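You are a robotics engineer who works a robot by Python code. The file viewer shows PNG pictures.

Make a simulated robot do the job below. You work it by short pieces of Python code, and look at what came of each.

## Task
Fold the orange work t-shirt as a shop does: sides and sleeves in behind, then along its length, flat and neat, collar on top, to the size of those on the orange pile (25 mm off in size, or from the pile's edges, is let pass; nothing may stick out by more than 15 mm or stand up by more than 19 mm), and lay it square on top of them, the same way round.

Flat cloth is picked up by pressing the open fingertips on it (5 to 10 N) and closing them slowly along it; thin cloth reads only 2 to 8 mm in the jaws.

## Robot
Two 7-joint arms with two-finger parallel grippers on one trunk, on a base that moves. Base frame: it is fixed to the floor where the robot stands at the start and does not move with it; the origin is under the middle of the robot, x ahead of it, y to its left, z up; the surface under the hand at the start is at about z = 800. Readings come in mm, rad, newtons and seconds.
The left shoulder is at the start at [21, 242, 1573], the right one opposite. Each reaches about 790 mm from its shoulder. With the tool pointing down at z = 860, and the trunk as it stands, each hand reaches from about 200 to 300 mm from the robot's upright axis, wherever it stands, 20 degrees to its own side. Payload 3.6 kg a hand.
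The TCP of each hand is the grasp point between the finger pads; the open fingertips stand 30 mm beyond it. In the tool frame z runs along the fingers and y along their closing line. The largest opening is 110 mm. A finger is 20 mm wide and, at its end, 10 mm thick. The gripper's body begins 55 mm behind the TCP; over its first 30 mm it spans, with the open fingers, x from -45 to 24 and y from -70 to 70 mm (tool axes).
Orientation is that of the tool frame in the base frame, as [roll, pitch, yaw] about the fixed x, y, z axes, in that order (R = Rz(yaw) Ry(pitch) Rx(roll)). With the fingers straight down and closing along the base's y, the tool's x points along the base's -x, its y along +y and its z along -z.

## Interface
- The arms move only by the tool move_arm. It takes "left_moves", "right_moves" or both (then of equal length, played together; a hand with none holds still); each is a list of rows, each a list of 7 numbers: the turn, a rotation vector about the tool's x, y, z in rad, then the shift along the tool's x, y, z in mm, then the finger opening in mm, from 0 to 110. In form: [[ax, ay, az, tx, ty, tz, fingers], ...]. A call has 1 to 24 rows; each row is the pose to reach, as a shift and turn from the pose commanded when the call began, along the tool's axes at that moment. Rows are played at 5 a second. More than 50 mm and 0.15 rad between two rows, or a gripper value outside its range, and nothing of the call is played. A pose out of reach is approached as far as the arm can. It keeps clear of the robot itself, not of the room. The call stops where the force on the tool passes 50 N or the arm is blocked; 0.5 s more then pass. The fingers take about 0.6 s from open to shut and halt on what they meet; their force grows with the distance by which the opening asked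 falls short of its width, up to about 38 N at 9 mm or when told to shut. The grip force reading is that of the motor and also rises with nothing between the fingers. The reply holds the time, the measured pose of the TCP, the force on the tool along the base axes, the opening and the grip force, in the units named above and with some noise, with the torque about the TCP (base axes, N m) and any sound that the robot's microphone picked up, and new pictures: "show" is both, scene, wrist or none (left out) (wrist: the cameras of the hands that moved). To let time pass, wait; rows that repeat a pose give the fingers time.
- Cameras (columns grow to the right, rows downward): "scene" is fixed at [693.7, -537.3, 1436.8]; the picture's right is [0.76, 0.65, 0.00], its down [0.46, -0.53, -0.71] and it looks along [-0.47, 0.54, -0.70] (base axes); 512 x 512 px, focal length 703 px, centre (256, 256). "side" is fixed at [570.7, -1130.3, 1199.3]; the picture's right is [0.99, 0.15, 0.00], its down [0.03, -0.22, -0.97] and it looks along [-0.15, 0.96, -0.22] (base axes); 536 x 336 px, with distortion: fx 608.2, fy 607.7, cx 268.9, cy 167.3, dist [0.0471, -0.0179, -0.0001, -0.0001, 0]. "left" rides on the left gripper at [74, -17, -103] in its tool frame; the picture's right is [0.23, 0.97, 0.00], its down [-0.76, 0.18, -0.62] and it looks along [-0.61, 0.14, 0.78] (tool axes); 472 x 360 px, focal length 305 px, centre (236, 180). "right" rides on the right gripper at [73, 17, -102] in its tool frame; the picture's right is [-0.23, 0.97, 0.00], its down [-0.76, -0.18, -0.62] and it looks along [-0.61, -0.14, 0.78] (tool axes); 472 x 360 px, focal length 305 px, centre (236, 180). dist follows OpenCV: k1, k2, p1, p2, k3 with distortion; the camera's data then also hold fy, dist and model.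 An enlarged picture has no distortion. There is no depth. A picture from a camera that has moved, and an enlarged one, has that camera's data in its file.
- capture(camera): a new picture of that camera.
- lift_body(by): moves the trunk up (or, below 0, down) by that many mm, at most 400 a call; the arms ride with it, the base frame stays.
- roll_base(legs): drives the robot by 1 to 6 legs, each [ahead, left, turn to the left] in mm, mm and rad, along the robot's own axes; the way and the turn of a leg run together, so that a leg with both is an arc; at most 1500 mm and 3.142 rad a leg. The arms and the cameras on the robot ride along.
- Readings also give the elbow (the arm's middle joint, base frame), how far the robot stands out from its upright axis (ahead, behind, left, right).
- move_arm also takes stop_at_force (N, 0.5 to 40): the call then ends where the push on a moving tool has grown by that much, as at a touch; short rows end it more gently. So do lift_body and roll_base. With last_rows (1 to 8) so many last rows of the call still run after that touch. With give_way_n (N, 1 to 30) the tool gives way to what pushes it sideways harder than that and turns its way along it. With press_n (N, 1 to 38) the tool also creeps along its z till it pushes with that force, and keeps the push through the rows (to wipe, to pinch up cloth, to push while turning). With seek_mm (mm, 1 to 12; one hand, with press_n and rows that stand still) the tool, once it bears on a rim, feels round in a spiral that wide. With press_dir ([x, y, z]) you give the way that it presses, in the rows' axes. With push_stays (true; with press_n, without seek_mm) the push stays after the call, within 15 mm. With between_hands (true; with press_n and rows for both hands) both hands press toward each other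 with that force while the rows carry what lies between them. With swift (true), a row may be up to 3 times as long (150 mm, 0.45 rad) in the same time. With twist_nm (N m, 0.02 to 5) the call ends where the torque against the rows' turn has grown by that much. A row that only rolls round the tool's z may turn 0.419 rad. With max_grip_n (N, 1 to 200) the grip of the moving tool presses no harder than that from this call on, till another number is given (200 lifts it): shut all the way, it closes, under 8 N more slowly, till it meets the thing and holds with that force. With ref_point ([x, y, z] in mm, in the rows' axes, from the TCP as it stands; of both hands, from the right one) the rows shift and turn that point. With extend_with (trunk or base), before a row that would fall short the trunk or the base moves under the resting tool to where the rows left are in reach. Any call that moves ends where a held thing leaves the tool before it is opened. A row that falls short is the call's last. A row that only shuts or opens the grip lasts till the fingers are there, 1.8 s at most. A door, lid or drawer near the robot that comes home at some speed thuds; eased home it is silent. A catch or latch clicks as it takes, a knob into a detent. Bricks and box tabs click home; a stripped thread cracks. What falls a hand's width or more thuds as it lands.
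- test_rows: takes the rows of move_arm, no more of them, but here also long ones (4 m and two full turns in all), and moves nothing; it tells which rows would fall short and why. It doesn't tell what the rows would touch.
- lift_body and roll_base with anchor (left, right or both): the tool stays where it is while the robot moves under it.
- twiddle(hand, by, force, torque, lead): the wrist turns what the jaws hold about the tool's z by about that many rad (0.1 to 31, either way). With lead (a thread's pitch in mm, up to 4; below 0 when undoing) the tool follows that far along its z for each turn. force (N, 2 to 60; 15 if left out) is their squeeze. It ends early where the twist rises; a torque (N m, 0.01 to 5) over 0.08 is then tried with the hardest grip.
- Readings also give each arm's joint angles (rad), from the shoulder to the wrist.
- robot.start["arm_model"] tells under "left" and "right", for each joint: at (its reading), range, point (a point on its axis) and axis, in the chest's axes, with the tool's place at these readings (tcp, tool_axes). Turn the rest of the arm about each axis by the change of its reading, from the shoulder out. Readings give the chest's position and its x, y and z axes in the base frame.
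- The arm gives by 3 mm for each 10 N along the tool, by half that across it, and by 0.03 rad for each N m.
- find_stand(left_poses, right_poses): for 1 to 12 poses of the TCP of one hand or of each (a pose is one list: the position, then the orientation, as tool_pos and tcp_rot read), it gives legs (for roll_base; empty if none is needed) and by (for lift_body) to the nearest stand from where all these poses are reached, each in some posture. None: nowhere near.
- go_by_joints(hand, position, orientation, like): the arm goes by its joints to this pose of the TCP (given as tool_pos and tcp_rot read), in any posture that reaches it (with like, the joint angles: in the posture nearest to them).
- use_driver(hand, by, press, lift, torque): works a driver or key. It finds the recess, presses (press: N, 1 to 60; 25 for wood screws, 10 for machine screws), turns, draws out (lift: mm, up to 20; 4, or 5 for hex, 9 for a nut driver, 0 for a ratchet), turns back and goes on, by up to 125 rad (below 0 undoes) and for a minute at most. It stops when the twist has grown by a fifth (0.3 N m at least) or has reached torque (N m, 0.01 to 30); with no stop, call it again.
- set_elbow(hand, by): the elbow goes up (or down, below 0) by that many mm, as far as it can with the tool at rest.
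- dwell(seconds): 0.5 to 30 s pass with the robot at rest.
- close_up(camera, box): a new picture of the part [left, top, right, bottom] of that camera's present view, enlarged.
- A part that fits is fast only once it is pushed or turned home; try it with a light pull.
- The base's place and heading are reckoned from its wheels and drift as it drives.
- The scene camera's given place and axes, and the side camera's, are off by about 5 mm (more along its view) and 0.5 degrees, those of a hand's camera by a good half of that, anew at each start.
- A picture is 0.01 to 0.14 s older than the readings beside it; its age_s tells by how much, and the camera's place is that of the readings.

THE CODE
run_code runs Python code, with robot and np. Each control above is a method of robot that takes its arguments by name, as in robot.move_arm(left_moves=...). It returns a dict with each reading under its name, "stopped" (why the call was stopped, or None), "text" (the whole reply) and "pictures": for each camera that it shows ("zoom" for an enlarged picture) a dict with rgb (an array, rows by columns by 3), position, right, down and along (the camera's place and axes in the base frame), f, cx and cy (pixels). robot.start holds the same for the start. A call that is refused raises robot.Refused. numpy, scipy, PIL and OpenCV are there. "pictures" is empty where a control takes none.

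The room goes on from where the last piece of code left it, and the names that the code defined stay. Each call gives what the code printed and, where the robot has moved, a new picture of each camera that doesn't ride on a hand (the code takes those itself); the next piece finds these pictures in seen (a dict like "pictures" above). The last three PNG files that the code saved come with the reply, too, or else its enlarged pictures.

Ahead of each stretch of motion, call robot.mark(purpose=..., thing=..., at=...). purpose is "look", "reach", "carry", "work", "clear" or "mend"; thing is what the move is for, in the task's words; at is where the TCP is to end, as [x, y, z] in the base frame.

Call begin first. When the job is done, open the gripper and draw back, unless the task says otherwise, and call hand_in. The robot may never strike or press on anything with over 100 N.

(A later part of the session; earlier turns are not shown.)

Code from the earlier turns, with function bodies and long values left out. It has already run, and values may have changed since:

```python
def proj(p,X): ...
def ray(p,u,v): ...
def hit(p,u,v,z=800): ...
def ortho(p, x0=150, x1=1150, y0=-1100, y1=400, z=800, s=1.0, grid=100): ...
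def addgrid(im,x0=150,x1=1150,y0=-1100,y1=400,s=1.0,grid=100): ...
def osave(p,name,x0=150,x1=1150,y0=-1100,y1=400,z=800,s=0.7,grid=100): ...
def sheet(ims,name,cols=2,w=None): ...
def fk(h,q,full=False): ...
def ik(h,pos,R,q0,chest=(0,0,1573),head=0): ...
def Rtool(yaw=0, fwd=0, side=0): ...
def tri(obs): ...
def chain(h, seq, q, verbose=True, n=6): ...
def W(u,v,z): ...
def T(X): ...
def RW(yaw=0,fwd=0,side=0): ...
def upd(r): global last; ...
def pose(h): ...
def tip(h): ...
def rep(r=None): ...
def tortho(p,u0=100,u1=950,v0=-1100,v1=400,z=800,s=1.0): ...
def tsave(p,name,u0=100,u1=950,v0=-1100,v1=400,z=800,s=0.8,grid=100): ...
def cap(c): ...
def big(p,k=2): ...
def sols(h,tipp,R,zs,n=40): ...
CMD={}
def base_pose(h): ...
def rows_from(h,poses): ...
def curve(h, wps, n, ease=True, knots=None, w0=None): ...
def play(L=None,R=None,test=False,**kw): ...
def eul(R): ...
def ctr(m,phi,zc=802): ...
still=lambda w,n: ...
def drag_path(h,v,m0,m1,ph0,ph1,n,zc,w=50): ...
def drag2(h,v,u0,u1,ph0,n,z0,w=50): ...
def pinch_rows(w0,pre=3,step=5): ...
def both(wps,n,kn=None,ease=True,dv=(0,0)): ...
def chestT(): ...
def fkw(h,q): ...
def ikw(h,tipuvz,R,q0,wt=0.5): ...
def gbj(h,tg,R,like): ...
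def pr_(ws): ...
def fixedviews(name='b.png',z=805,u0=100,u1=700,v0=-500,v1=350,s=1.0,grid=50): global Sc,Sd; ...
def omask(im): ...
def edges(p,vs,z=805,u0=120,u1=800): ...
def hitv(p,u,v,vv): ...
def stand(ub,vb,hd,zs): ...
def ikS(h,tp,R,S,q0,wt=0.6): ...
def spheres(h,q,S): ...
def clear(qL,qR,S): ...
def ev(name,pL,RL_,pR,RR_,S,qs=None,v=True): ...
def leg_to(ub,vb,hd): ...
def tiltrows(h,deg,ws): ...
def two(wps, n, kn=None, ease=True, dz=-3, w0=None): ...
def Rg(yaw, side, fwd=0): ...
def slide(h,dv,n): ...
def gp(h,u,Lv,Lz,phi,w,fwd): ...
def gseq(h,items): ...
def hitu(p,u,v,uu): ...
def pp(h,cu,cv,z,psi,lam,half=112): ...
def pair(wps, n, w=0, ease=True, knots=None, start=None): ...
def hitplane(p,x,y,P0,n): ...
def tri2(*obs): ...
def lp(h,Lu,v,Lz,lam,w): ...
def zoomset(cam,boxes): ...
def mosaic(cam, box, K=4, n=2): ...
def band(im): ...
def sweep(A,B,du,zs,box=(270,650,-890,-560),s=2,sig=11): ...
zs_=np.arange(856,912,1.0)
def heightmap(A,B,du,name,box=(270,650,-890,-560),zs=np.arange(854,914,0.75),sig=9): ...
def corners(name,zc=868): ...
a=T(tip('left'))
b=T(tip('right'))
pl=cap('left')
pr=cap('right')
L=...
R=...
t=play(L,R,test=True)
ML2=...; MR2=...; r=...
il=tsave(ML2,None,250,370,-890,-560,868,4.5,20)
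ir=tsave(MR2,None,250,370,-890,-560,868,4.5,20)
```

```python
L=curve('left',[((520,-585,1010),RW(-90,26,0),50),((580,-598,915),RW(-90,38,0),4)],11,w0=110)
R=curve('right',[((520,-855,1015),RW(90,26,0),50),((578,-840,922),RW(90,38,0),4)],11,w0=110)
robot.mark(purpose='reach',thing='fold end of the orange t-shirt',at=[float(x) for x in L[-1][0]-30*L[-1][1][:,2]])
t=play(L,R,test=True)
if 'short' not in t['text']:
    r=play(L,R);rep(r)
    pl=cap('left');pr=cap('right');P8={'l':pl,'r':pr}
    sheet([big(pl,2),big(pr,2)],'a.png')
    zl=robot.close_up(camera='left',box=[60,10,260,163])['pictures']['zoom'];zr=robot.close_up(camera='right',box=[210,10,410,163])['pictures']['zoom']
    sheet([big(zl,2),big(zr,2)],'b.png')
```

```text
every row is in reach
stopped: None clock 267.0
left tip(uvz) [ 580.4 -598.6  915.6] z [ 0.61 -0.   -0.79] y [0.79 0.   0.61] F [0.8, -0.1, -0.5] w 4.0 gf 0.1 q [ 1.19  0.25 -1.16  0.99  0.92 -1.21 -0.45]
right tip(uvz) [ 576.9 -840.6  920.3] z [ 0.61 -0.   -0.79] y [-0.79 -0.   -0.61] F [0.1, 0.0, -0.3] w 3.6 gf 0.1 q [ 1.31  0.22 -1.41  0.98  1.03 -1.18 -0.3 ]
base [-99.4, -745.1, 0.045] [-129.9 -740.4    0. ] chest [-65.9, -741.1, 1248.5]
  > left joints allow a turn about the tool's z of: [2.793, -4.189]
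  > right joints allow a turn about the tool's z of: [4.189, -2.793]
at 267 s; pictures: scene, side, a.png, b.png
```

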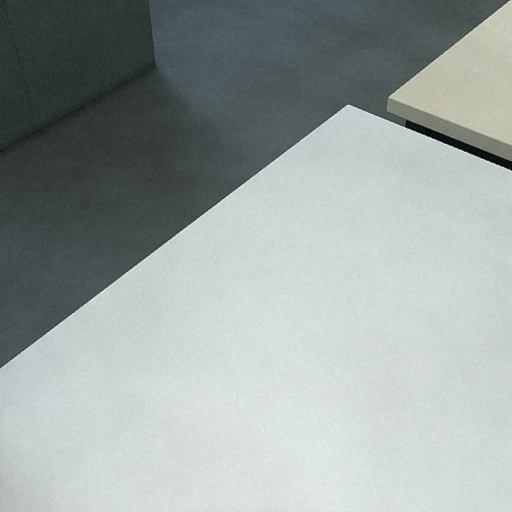

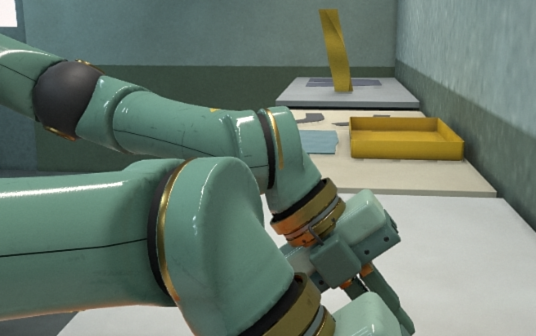

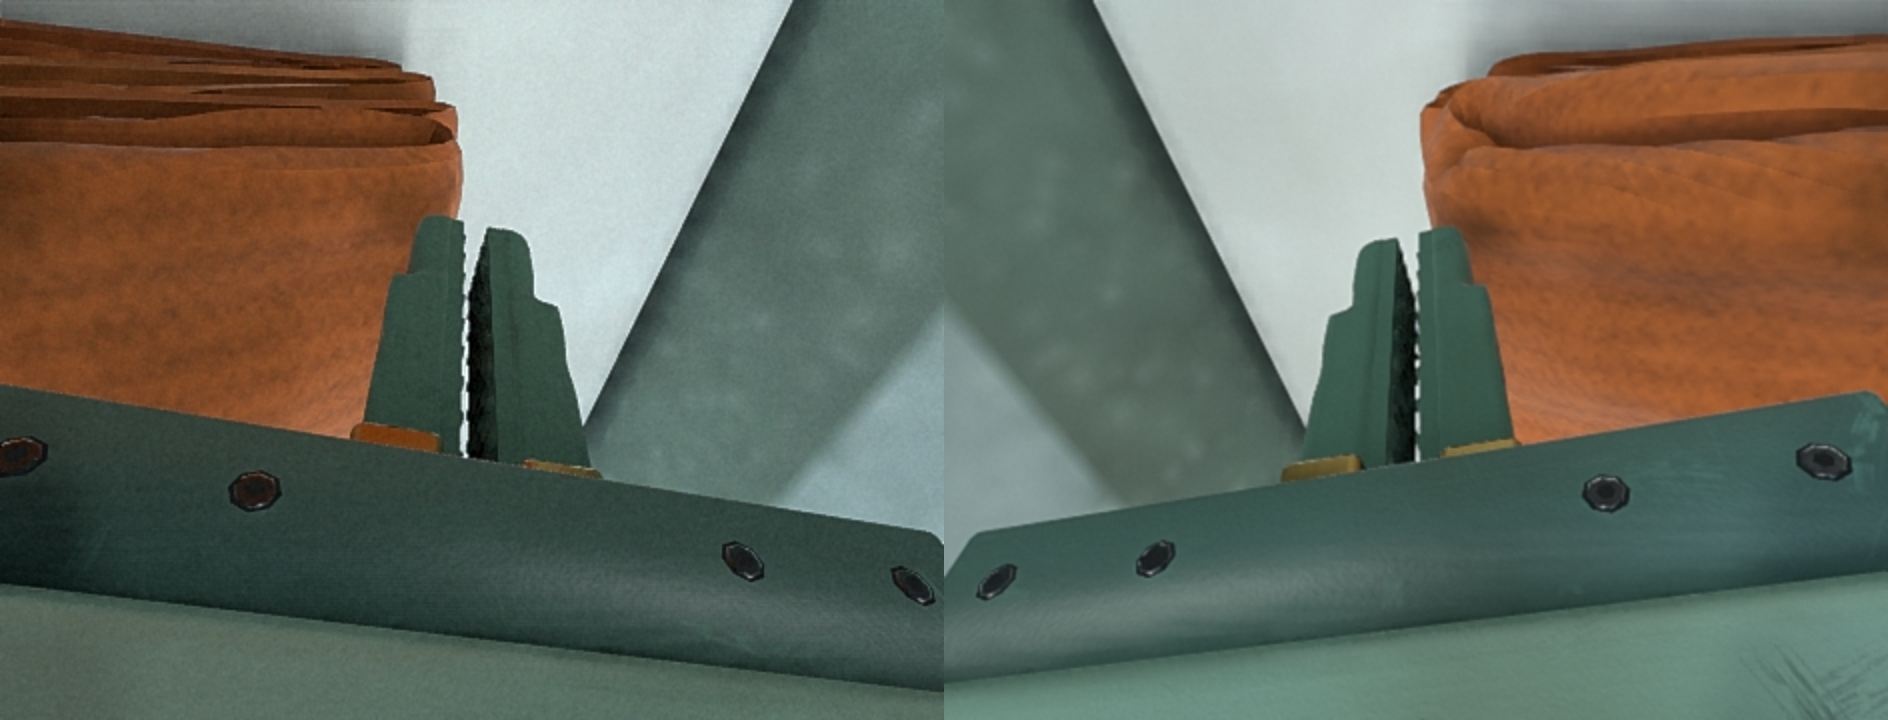

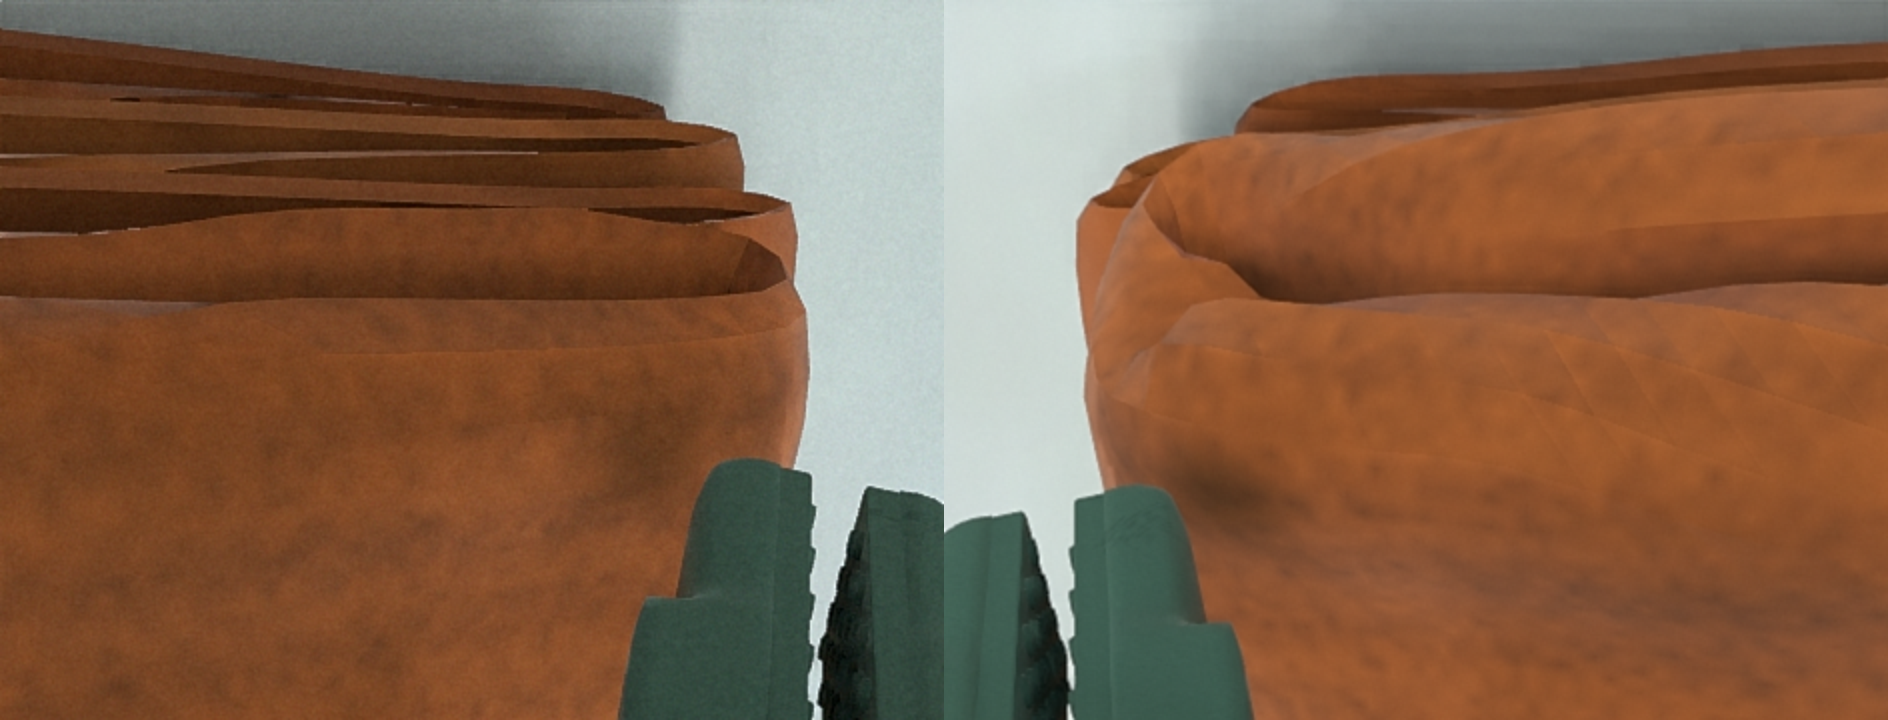

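```python
Z8={'l':zl,'r':zr}
print('top',tri2((MR2,107,275),(zr,83,198.5)),tri2((MR2,107,275),(zr,83,198.5),(ML2,985,858)))
print('foot',tri2((MR2,100,205),(zr,108,87)))
print('top tube edge',tri2((MR2,135,240),(zr,138,150)))
ia=tsave(zl,None,520,640,-660,-540,880,5,10);ib=tsave(zr,None,520,640,-890,-770,898,5,10)
sheet([ia,ib],'a.png')
print([T(hit(zr,83,198.5,z)).round(0) for z in (890,895,900,905)]);print([T(hit(zr,108,87,z)).round(0) for z in (862,866,870,875)])
```

```text
top (array([ 590.4, -845.3,  891.9]), [0.4, 0.4]) (array([ 581.3, -848.9,  899.9]), [4.0, 2.2, 5.5])
foot (array([ 598.5, -860.2,  863.7]), [1.5, 1.5])
top tube edge (array([ 587.4, -848.4,  871.1]), [0.4, 0.4])
[array([ 592., -844.,  890.]), array([ 588., -847.,  895.]), array([ 583., -850.,  900.]), array([ 579., -853.,  905.])]
[array([ 601., -861.,  862.]), array([ 597., -862.,  866.]), array([ 594., -864.,  870.]), array([ 590., -865.,  875.])]
at 267 s; pictures: a.png
```

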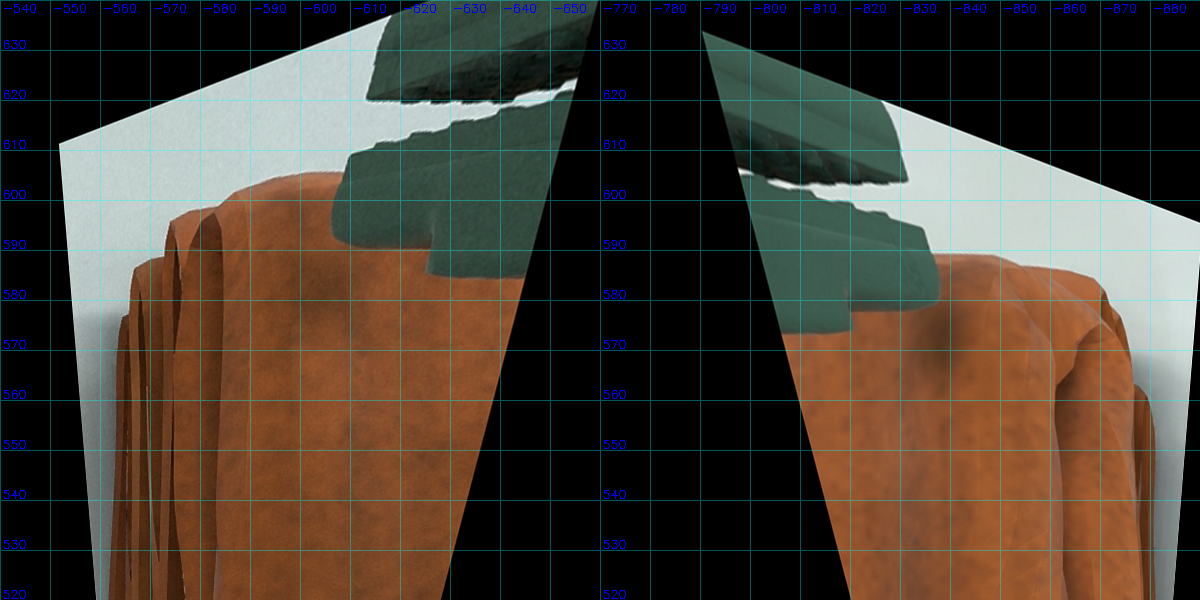

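```python
L=curve('left',[((594,-597,905),RW(-90,38,0),4),((596,-597,871),RW(-90,38,0),4)],7,ease=False)
R=curve('right',[((590,-842,910),RW(90,38,0),4),((592,-843,871),RW(90,38,0),4)],7,ease=False)
robot.mark(purpose='work',thing='fold end of the orange t-shirt',at=[float(x) for x in L[-1][0]-30*L[-1][1][:,2]])
t=play(L,R,test=True)
if 'short' not in t['text']:
    r=play(L,R,stop_at_force=7);CMD.clear();rep(r)
    pl=cap('left');pr=cap('right');P9={'l':pl,'r':pr}
    sheet([big(pl,2),big(pr,2)],'a.png')
    zl=robot.close_up(camera='left',box=[110,20,310,173])['pictures']['zoom'];zr=robot.close_up(camera='right',box=[160,20,360,173])['pictures']['zoom']
    sheet([big(zl,2),big(zr,2)],'b.png')
```

```text
every row is in reach
stopped: stopped in row 7 (right hand): the force on the tool changed by as much as was asked; the commanded pose now lies on the row's line, as far along as the tool got clock 270.0
left tip(uvz) [ 595.  -597.9  876.5] z [ 0.62 -0.   -0.79] y [0.79 0.   0.62] F [0.2, 0.7, 2.7] w 3.8 gf 0.0 q [ 1.18  0.14 -1.18  0.72  0.87 -1.   -0.59]
right tip(uvz) [ 590.8 -843.5  876.4] z [ 0.62 -0.   -0.79] y [-0.79 -0.   -0.62] F [-0.4, -0.1, 3.3] w 3.4 gf 0.1 q [ 1.26  0.11 -1.42  0.71  0.98 -0.98 -0.44]
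base [-99.5, -745.1, 0.045] [-130.  -740.4    0. ] chest [-66.7, -740.8, 1248.3]
  > left joints allow a turn about the tool's z of: [2.618, -4.363]
  > right joints allow a turn about the tool's z of: [4.189, -2.618]
  > stopped in row 7 (right hand): the force on the tool changed by as much as was asked; the commanded pose now lies on the row's line, as far along as the tool got
at 270 s; pictures: scene, side, a.png, b.png
```

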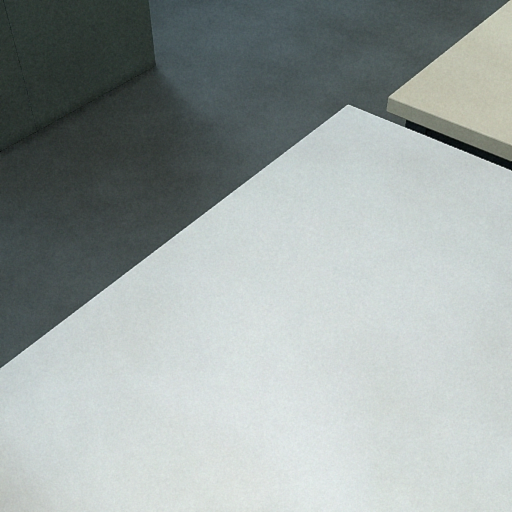

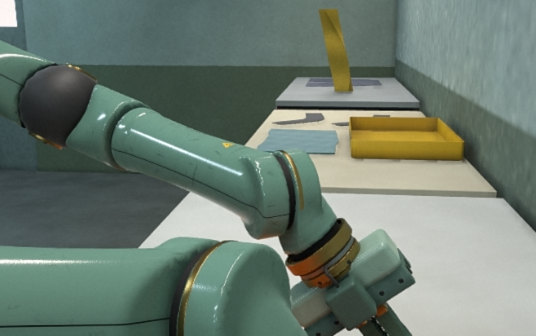

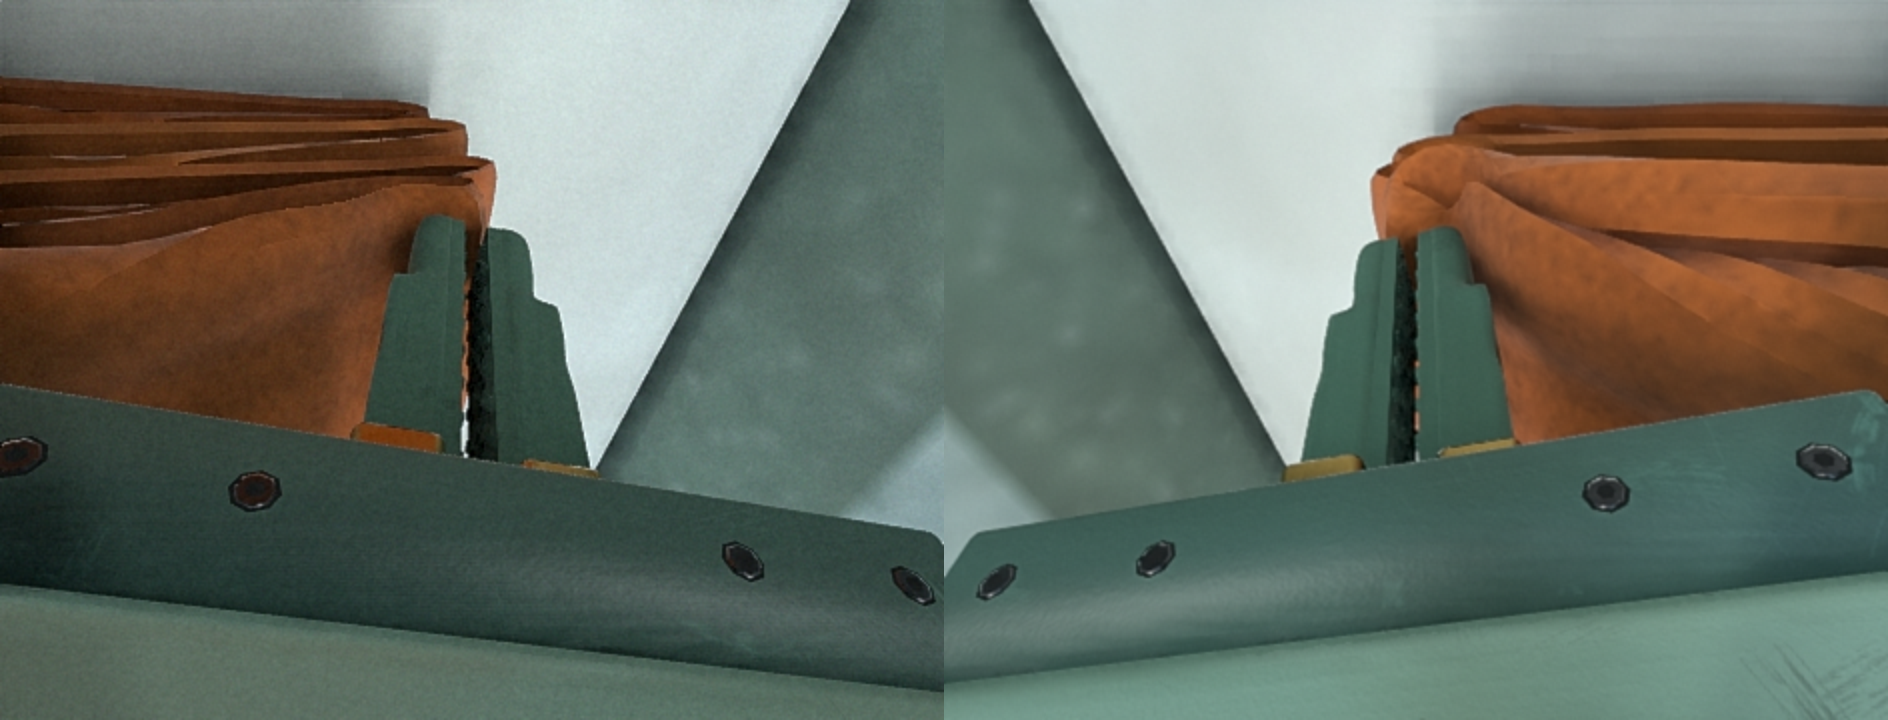

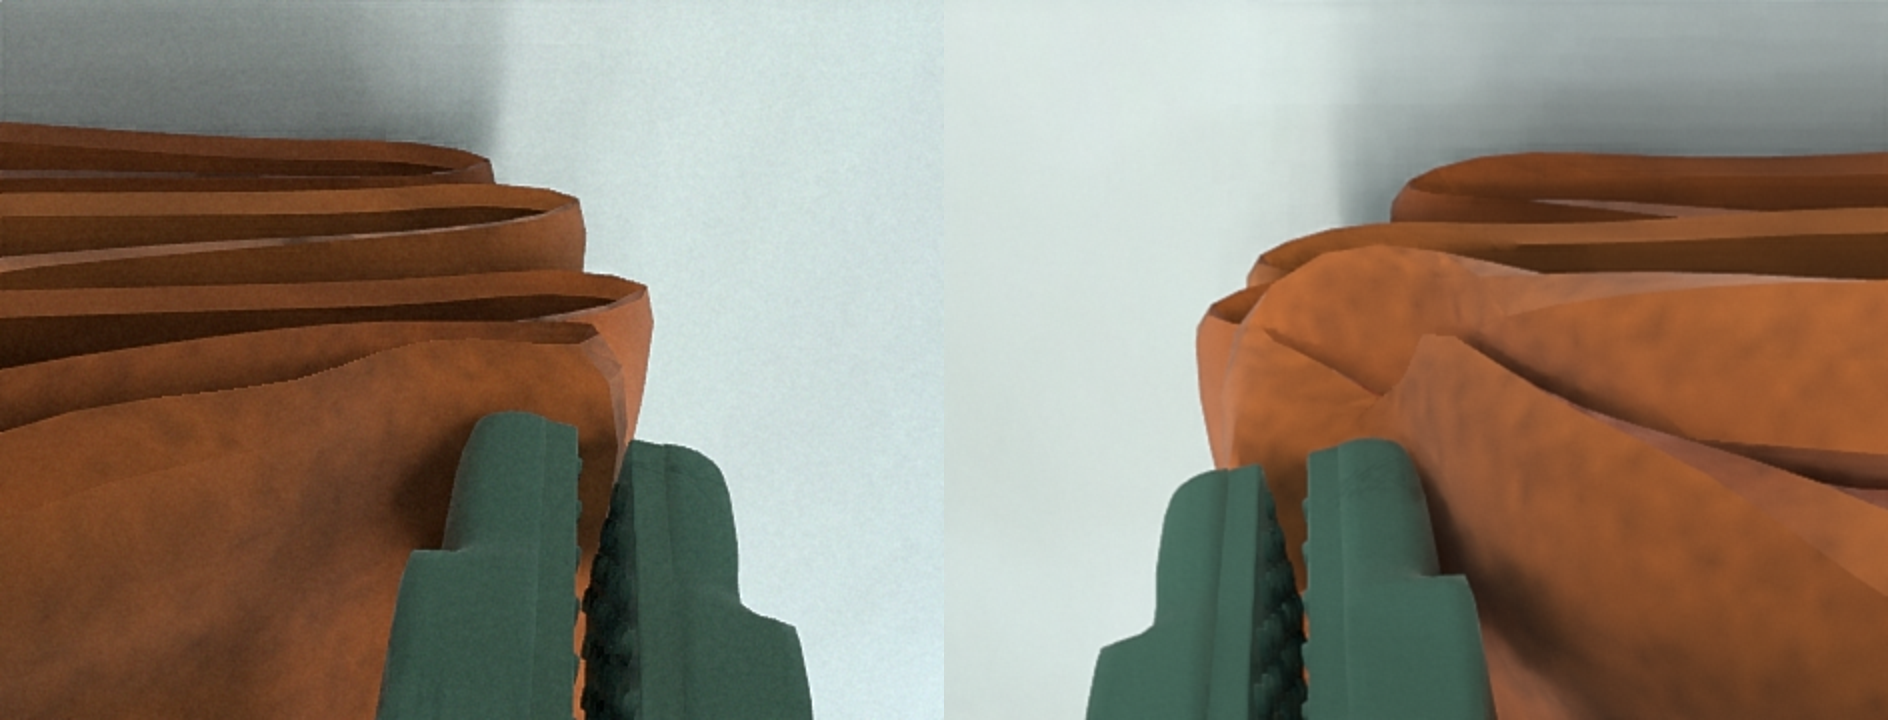

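```python
L=curve('left',[((595,-597.9,873.5),RW(-90,38,0),4),((595,-597.9,873.5),RW(-90,38,0),4),((592,-598,890),RW(-90,38,0),4),((580,-598,916),RW(-90,38,0),4)],10,ease=False,knots=[.2,.5,.7,1])
R=curve('right',[((590.8,-843.5,873.6),RW(90,38,0),4),((590.8,-843.5,873.6),RW(90,38,0),4),((589,-843,892),RW(90,38,0),4),((577,-840.6,921),RW(90,38,0),4)],10,ease=False,knots=[.2,.5,.7,1])
r=play(L,R);rep(r)
pl=cap('left');pr=cap('right');P10={'l':pl,'r':pr}
zl=robot.close_up(camera='left',box=[60,10,260,163])['pictures']['zoom'];zr=robot.close_up(camera='right',box=[210,10,410,163])['pictures']['zoom']
sheet([big(Z8['l'],2),big(Z8['r'],2),big(zl,2),big(zr,2)],'b.png')
```

```text
stopped: None clock 272.6
left tip(uvz) [ 581.3 -597.3  914.5] z [ 0.62 -0.   -0.78] y [ 0.78 -0.01  0.62] F [1.0, -0.2, -0.6] w 4.0 gf 0.0 q [ 1.18  0.25 -1.14  1.    0.9  -1.2  -0.46]
right tip(uvz) [ 576.9 -841.2  919.6] z [ 0.61  0.   -0.79] y [-0.79  0.   -0.61] F [-0.2, -0.1, 0.1] w 3.6 gf 0.0 q [ 1.3   0.22 -1.38  0.99  1.01 -1.18 -0.3 ]
base [-99.4, -745.1, 0.045] [-129.9 -740.4    0. ] chest [-65.6, -741.0, 1248.3]
  > left joints allow a turn about the tool's z of: [2.793, -4.363]
  > right joints allow a turn about the tool's z of: [4.189, -2.793]
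at 273 s; pictures: scene, side, b.png
```

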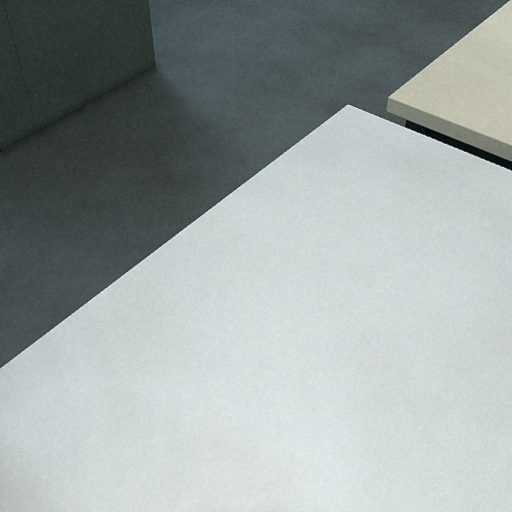

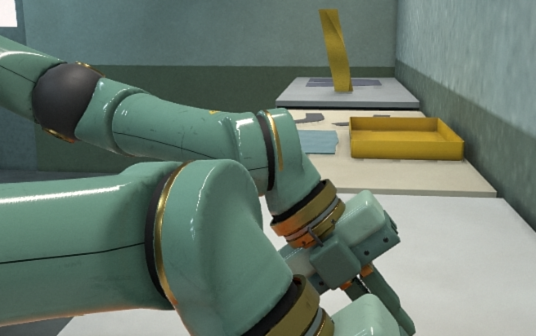

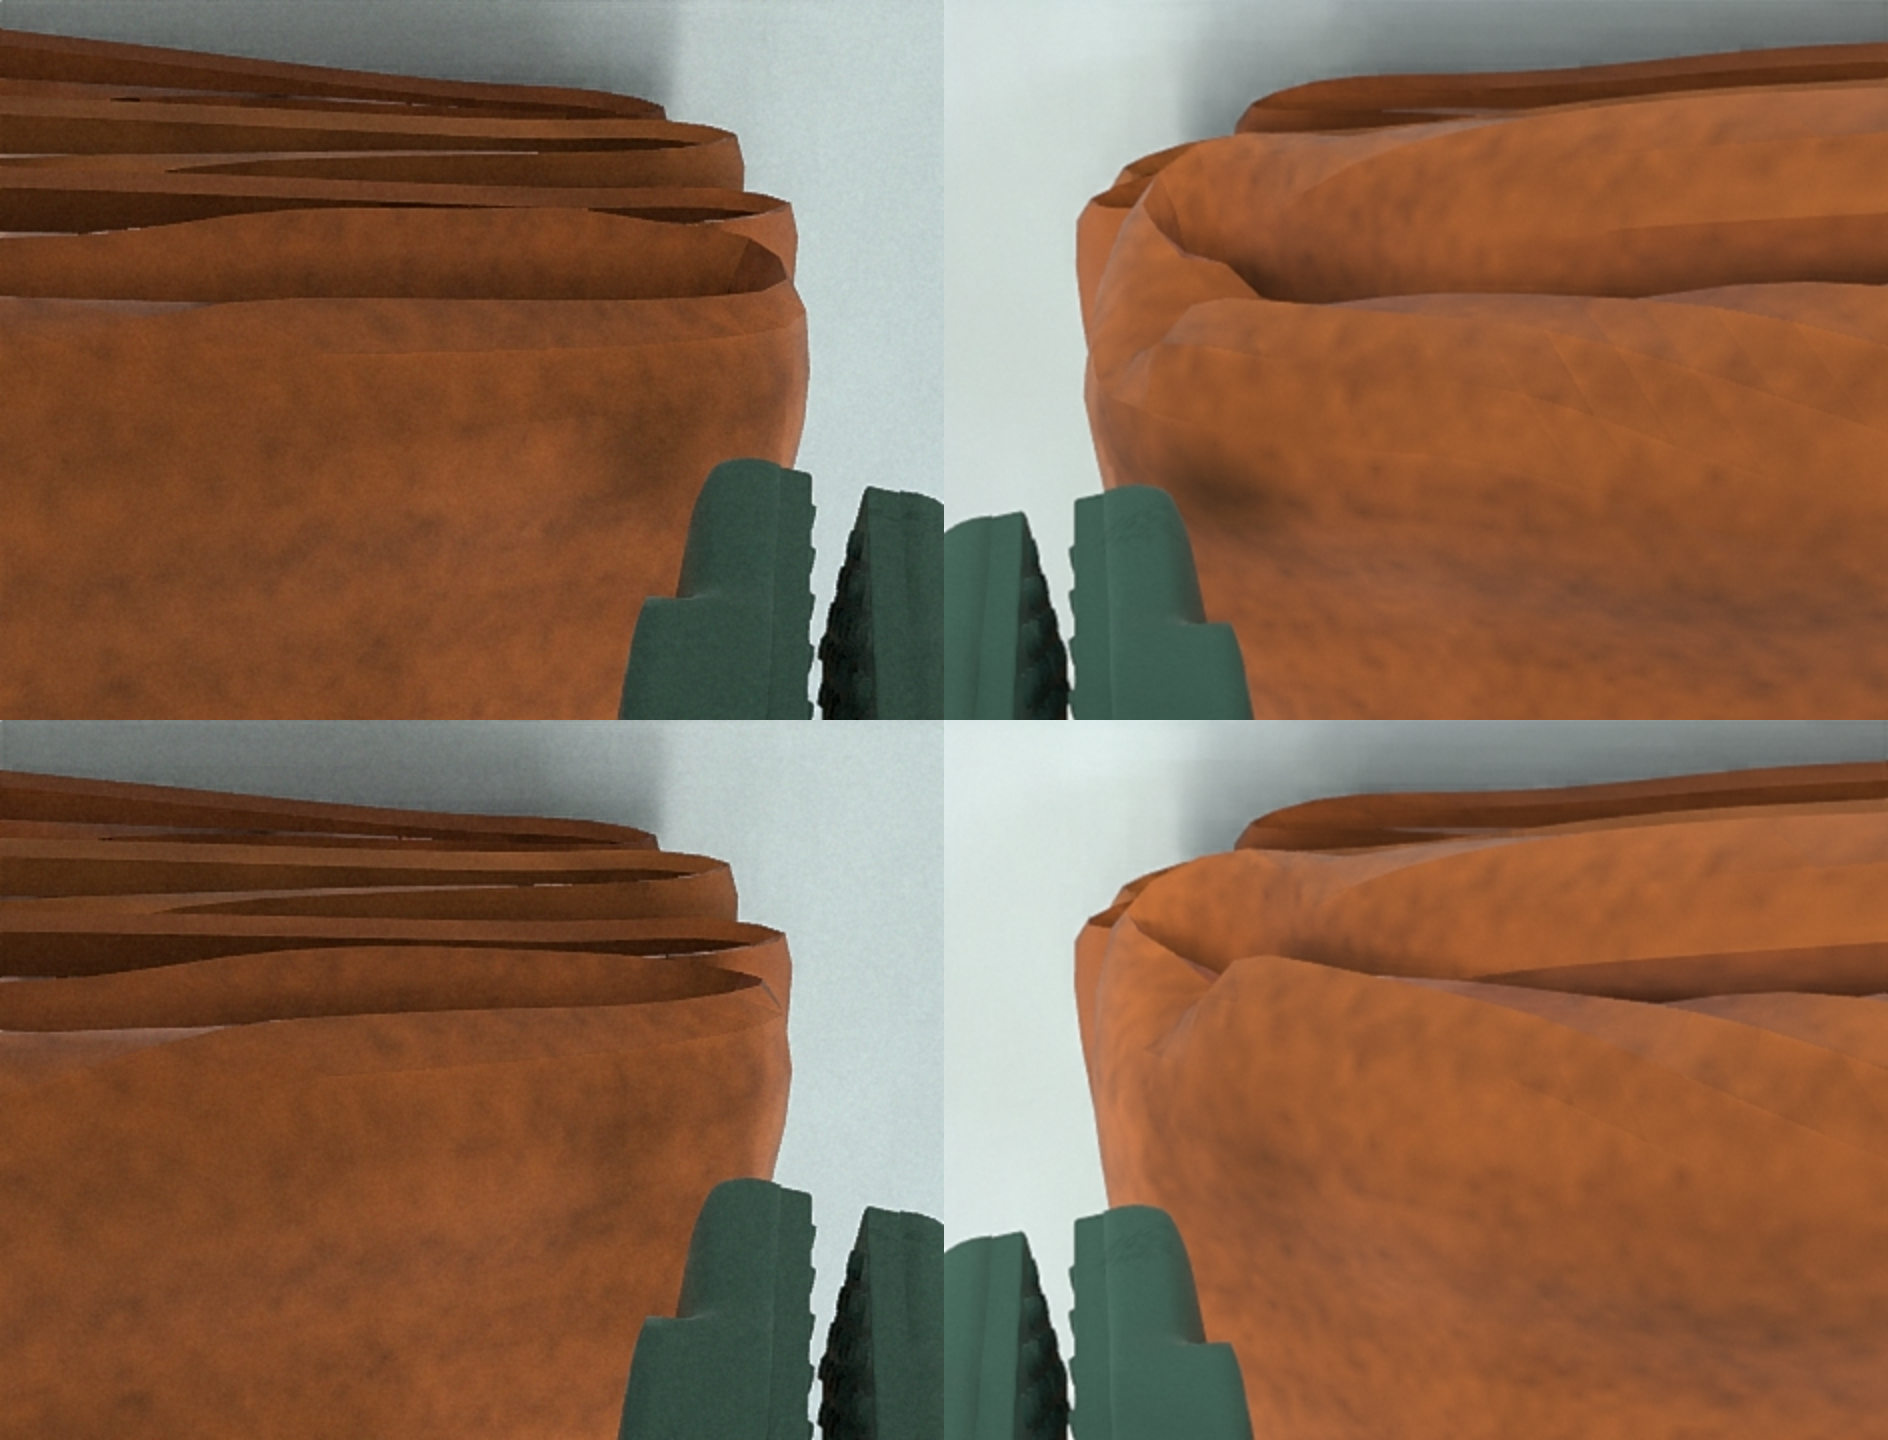

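```python
def pats(h,pts,lam=38,up=906,zend=None):
    yaw=-90 if h=='left' else 90;R=RW(yaw,lam,0);out=[];p=T(tip(h))
    for (u,v,z) in pts:
        q=np.array([u,v,z],float)
        m=(p+q)/2
        out+=[(W(m[0],m[1],max(up,p[2]-4)),R,4),(W(u,v,up-3),R,4),(W(u,v,z+9),R,4),(W(u,v,z),R,4),(W(u,v,z),R,4),(W(u,v,up-8),R,4)]
        p=np.array([u,v,up-8.])
    return out
L=pats('left',[(599,-635,877),(566,-655,878.5),(532,-642,879),(497,-610,879)],up=912)
R=pats('right',[(599,-805,877),(556,-843,877.5),(566,-800,878.5),(510,-843,878.5)],up=912)
robot.mark(purpose='work',thing='folded orange t-shirt (pat it flat)',at=[float(x) for x in L[-1][0]-30*L[-1][1][:,2]])
t=play(L,R,test=True)
if 'short' not in t['text']:
    r=play(L,R);rep(r)
    pl=cap('left');pr=cap('right')
    sheet([big(pl,2),big(pr,2)],'a.png')
```

```text
every row is in reach
stopped: None clock 278.5
left tip(uvz) [ 497.9 -610.   902.9] z [ 0.62 -0.   -0.78] y [ 0.78 -0.01  0.62] F [0.8, 0.0, -0.8] w 4.0 gf 0.1 q [ 1.02  0.41 -1.15  1.47  0.84 -1.45 -0.16]
right tip(uvz) [ 510.  -843.1  902.4] z [ 0.61  0.   -0.79] y [-0.79  0.   -0.61] F [-0.1, -0.1, 0.1] w 3.6 gf 0.1 q [ 1.21  0.38 -1.42  1.38  0.94 -1.35 -0.03]
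base [-99.4, -745.1, 0.045] [-129.9 -740.4    0. ] chest [-65.7, -740.9, 1248.2]
  > left joints allow a turn about the tool's z of: [3.491, -3.84]
  > right joints allow a turn about the tool's z of: [3.84, -3.491]
at 279 s; pictures: scene, side, a.png
```

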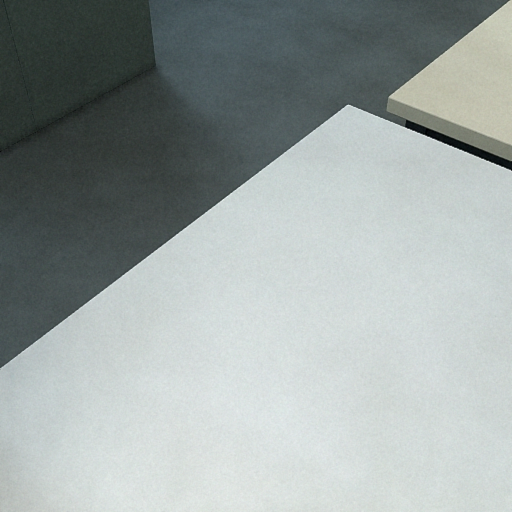

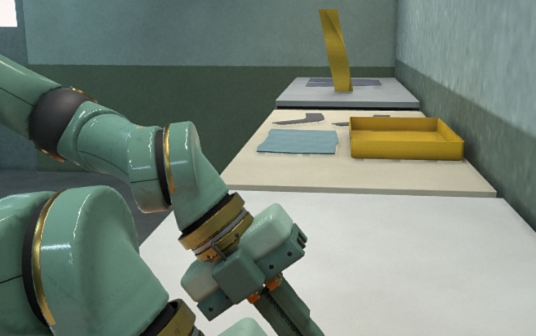

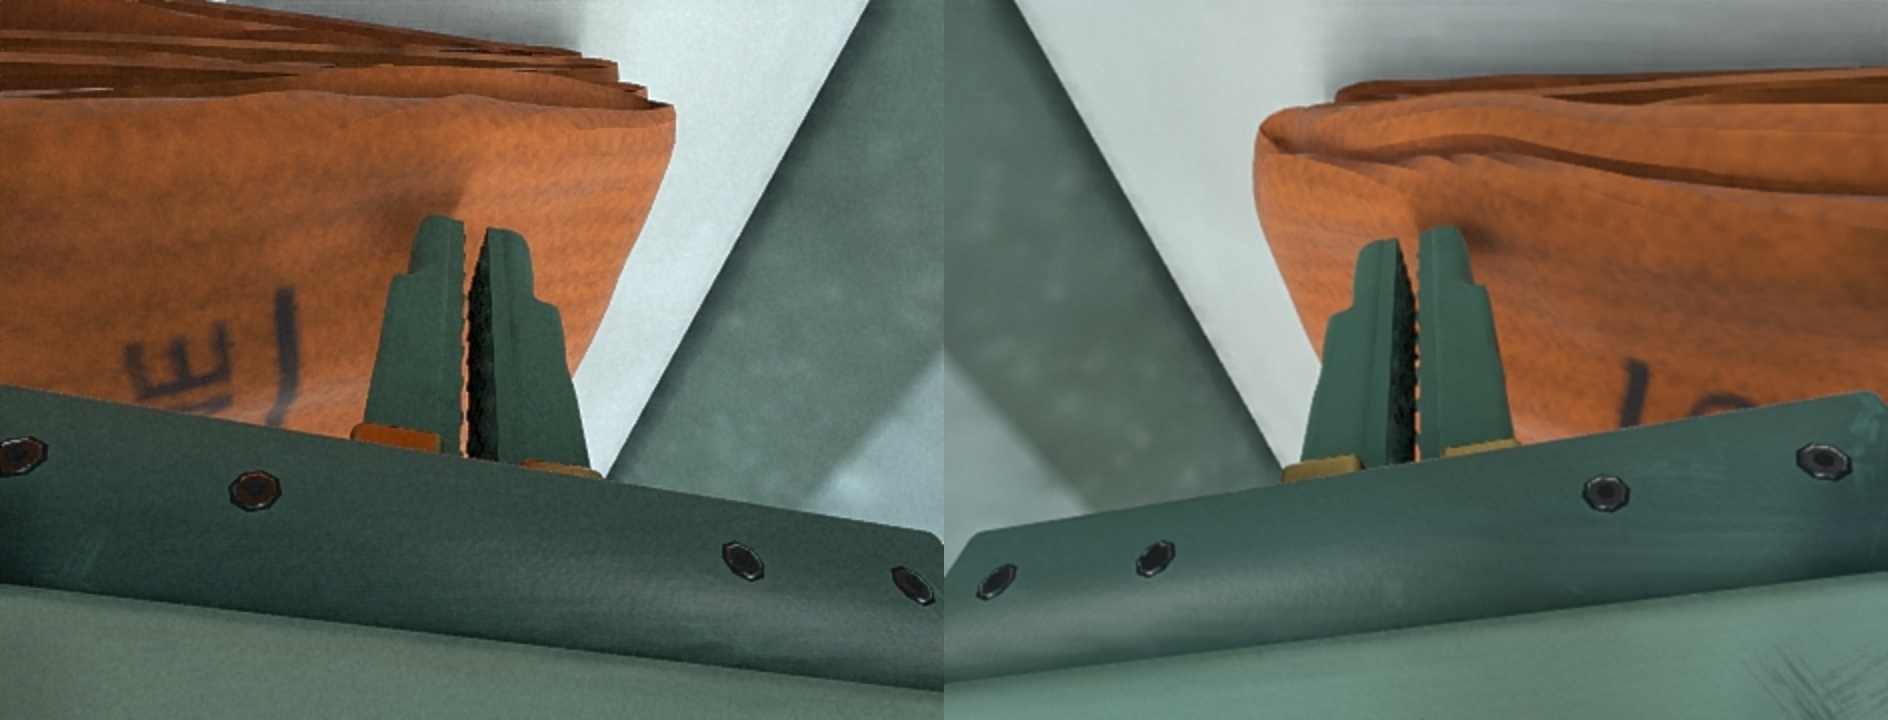

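```python
L=curve('left',[((470,-595,990),RW(-90,28,0),40),((425,-555,1152),RW(-90,8,0),110)],11,w0=4)
R=curve('right',[((478,-855,990),RW(90,28,0),40),((425,-888,1152),RW(90,8,0),110)],11,w0=4)
robot.mark(purpose='clear',thing='folded orange t-shirt on the pile',at=[float(x) for x in L[-1][0]-30*L[-1][1][:,2]])
t=play(L,R,test=True)
if 'short' not in t['text']:
    r=play(L,R);rep(r)
    ML3=mosaic('left',[20,0,360,220]);MR3=mosaic('right',[110,0,450,220])
    sc={du:sweep(ML3,MR3,du,zs_).max(0)[140:500,100:560].mean() for du in (4,4.5,5,5.5,6)};print(sc);du=max(sc,key=sc.get)
    Hm3,Q3=heightmap(ML3,MR3,du,'a.png',box=(250,630,-890,-560))
    il=tsave(ML3,None,230,690,-920,-520,872,2.2,50);ir=tsave(MR3,None,230,690,-920,-520,872,2.2,50)
    sheet([il,ir],'b.png')
    sheet([ML3['rgb'],MR3['rgb']],'c.png',cols=1)
```

```text
every row is in reach
stopped: None clock 281.3
left tip(uvz) [ 425.9 -554.9 1151.1] z [ 0.14 -0.   -0.99] y [ 0.99 -0.01  0.14] F [0.5, 0.3, -0.5] w 109.8 gf 0.1 q [ 1.67  0.52 -1.16  1.44  2.31 -2.4   0.2 ]
right tip(uvz) [ 426.2 -889.  1150.8] z [ 0.14  0.01 -0.99] y [-0.99 -0.   -0.14] F [0.2, 0.1, 0.2] w 109.6 gf 0.1 q [ 1.79  0.48 -1.36  1.41  2.31 -2.21  0.13]
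base [-99.4, -745.1, 0.045] [-129.9 -740.4    0. ] chest [-65.4, -740.9, 1248.1]
  > left joints allow a turn about the tool's z of: [3.491, -3.665]
  > right joints allow a turn about the tool's z of: [3.491, -3.491]
{4: np.float32(0.6954387), 4.5: np.float32(0.7311357), 5: np.float32(0.7259781), 5.5: np.float32(0.6818375), 6: np.float32(0.6142886)}
at 281 s; pictures: scene, side, a.png, b.png, c.png
```

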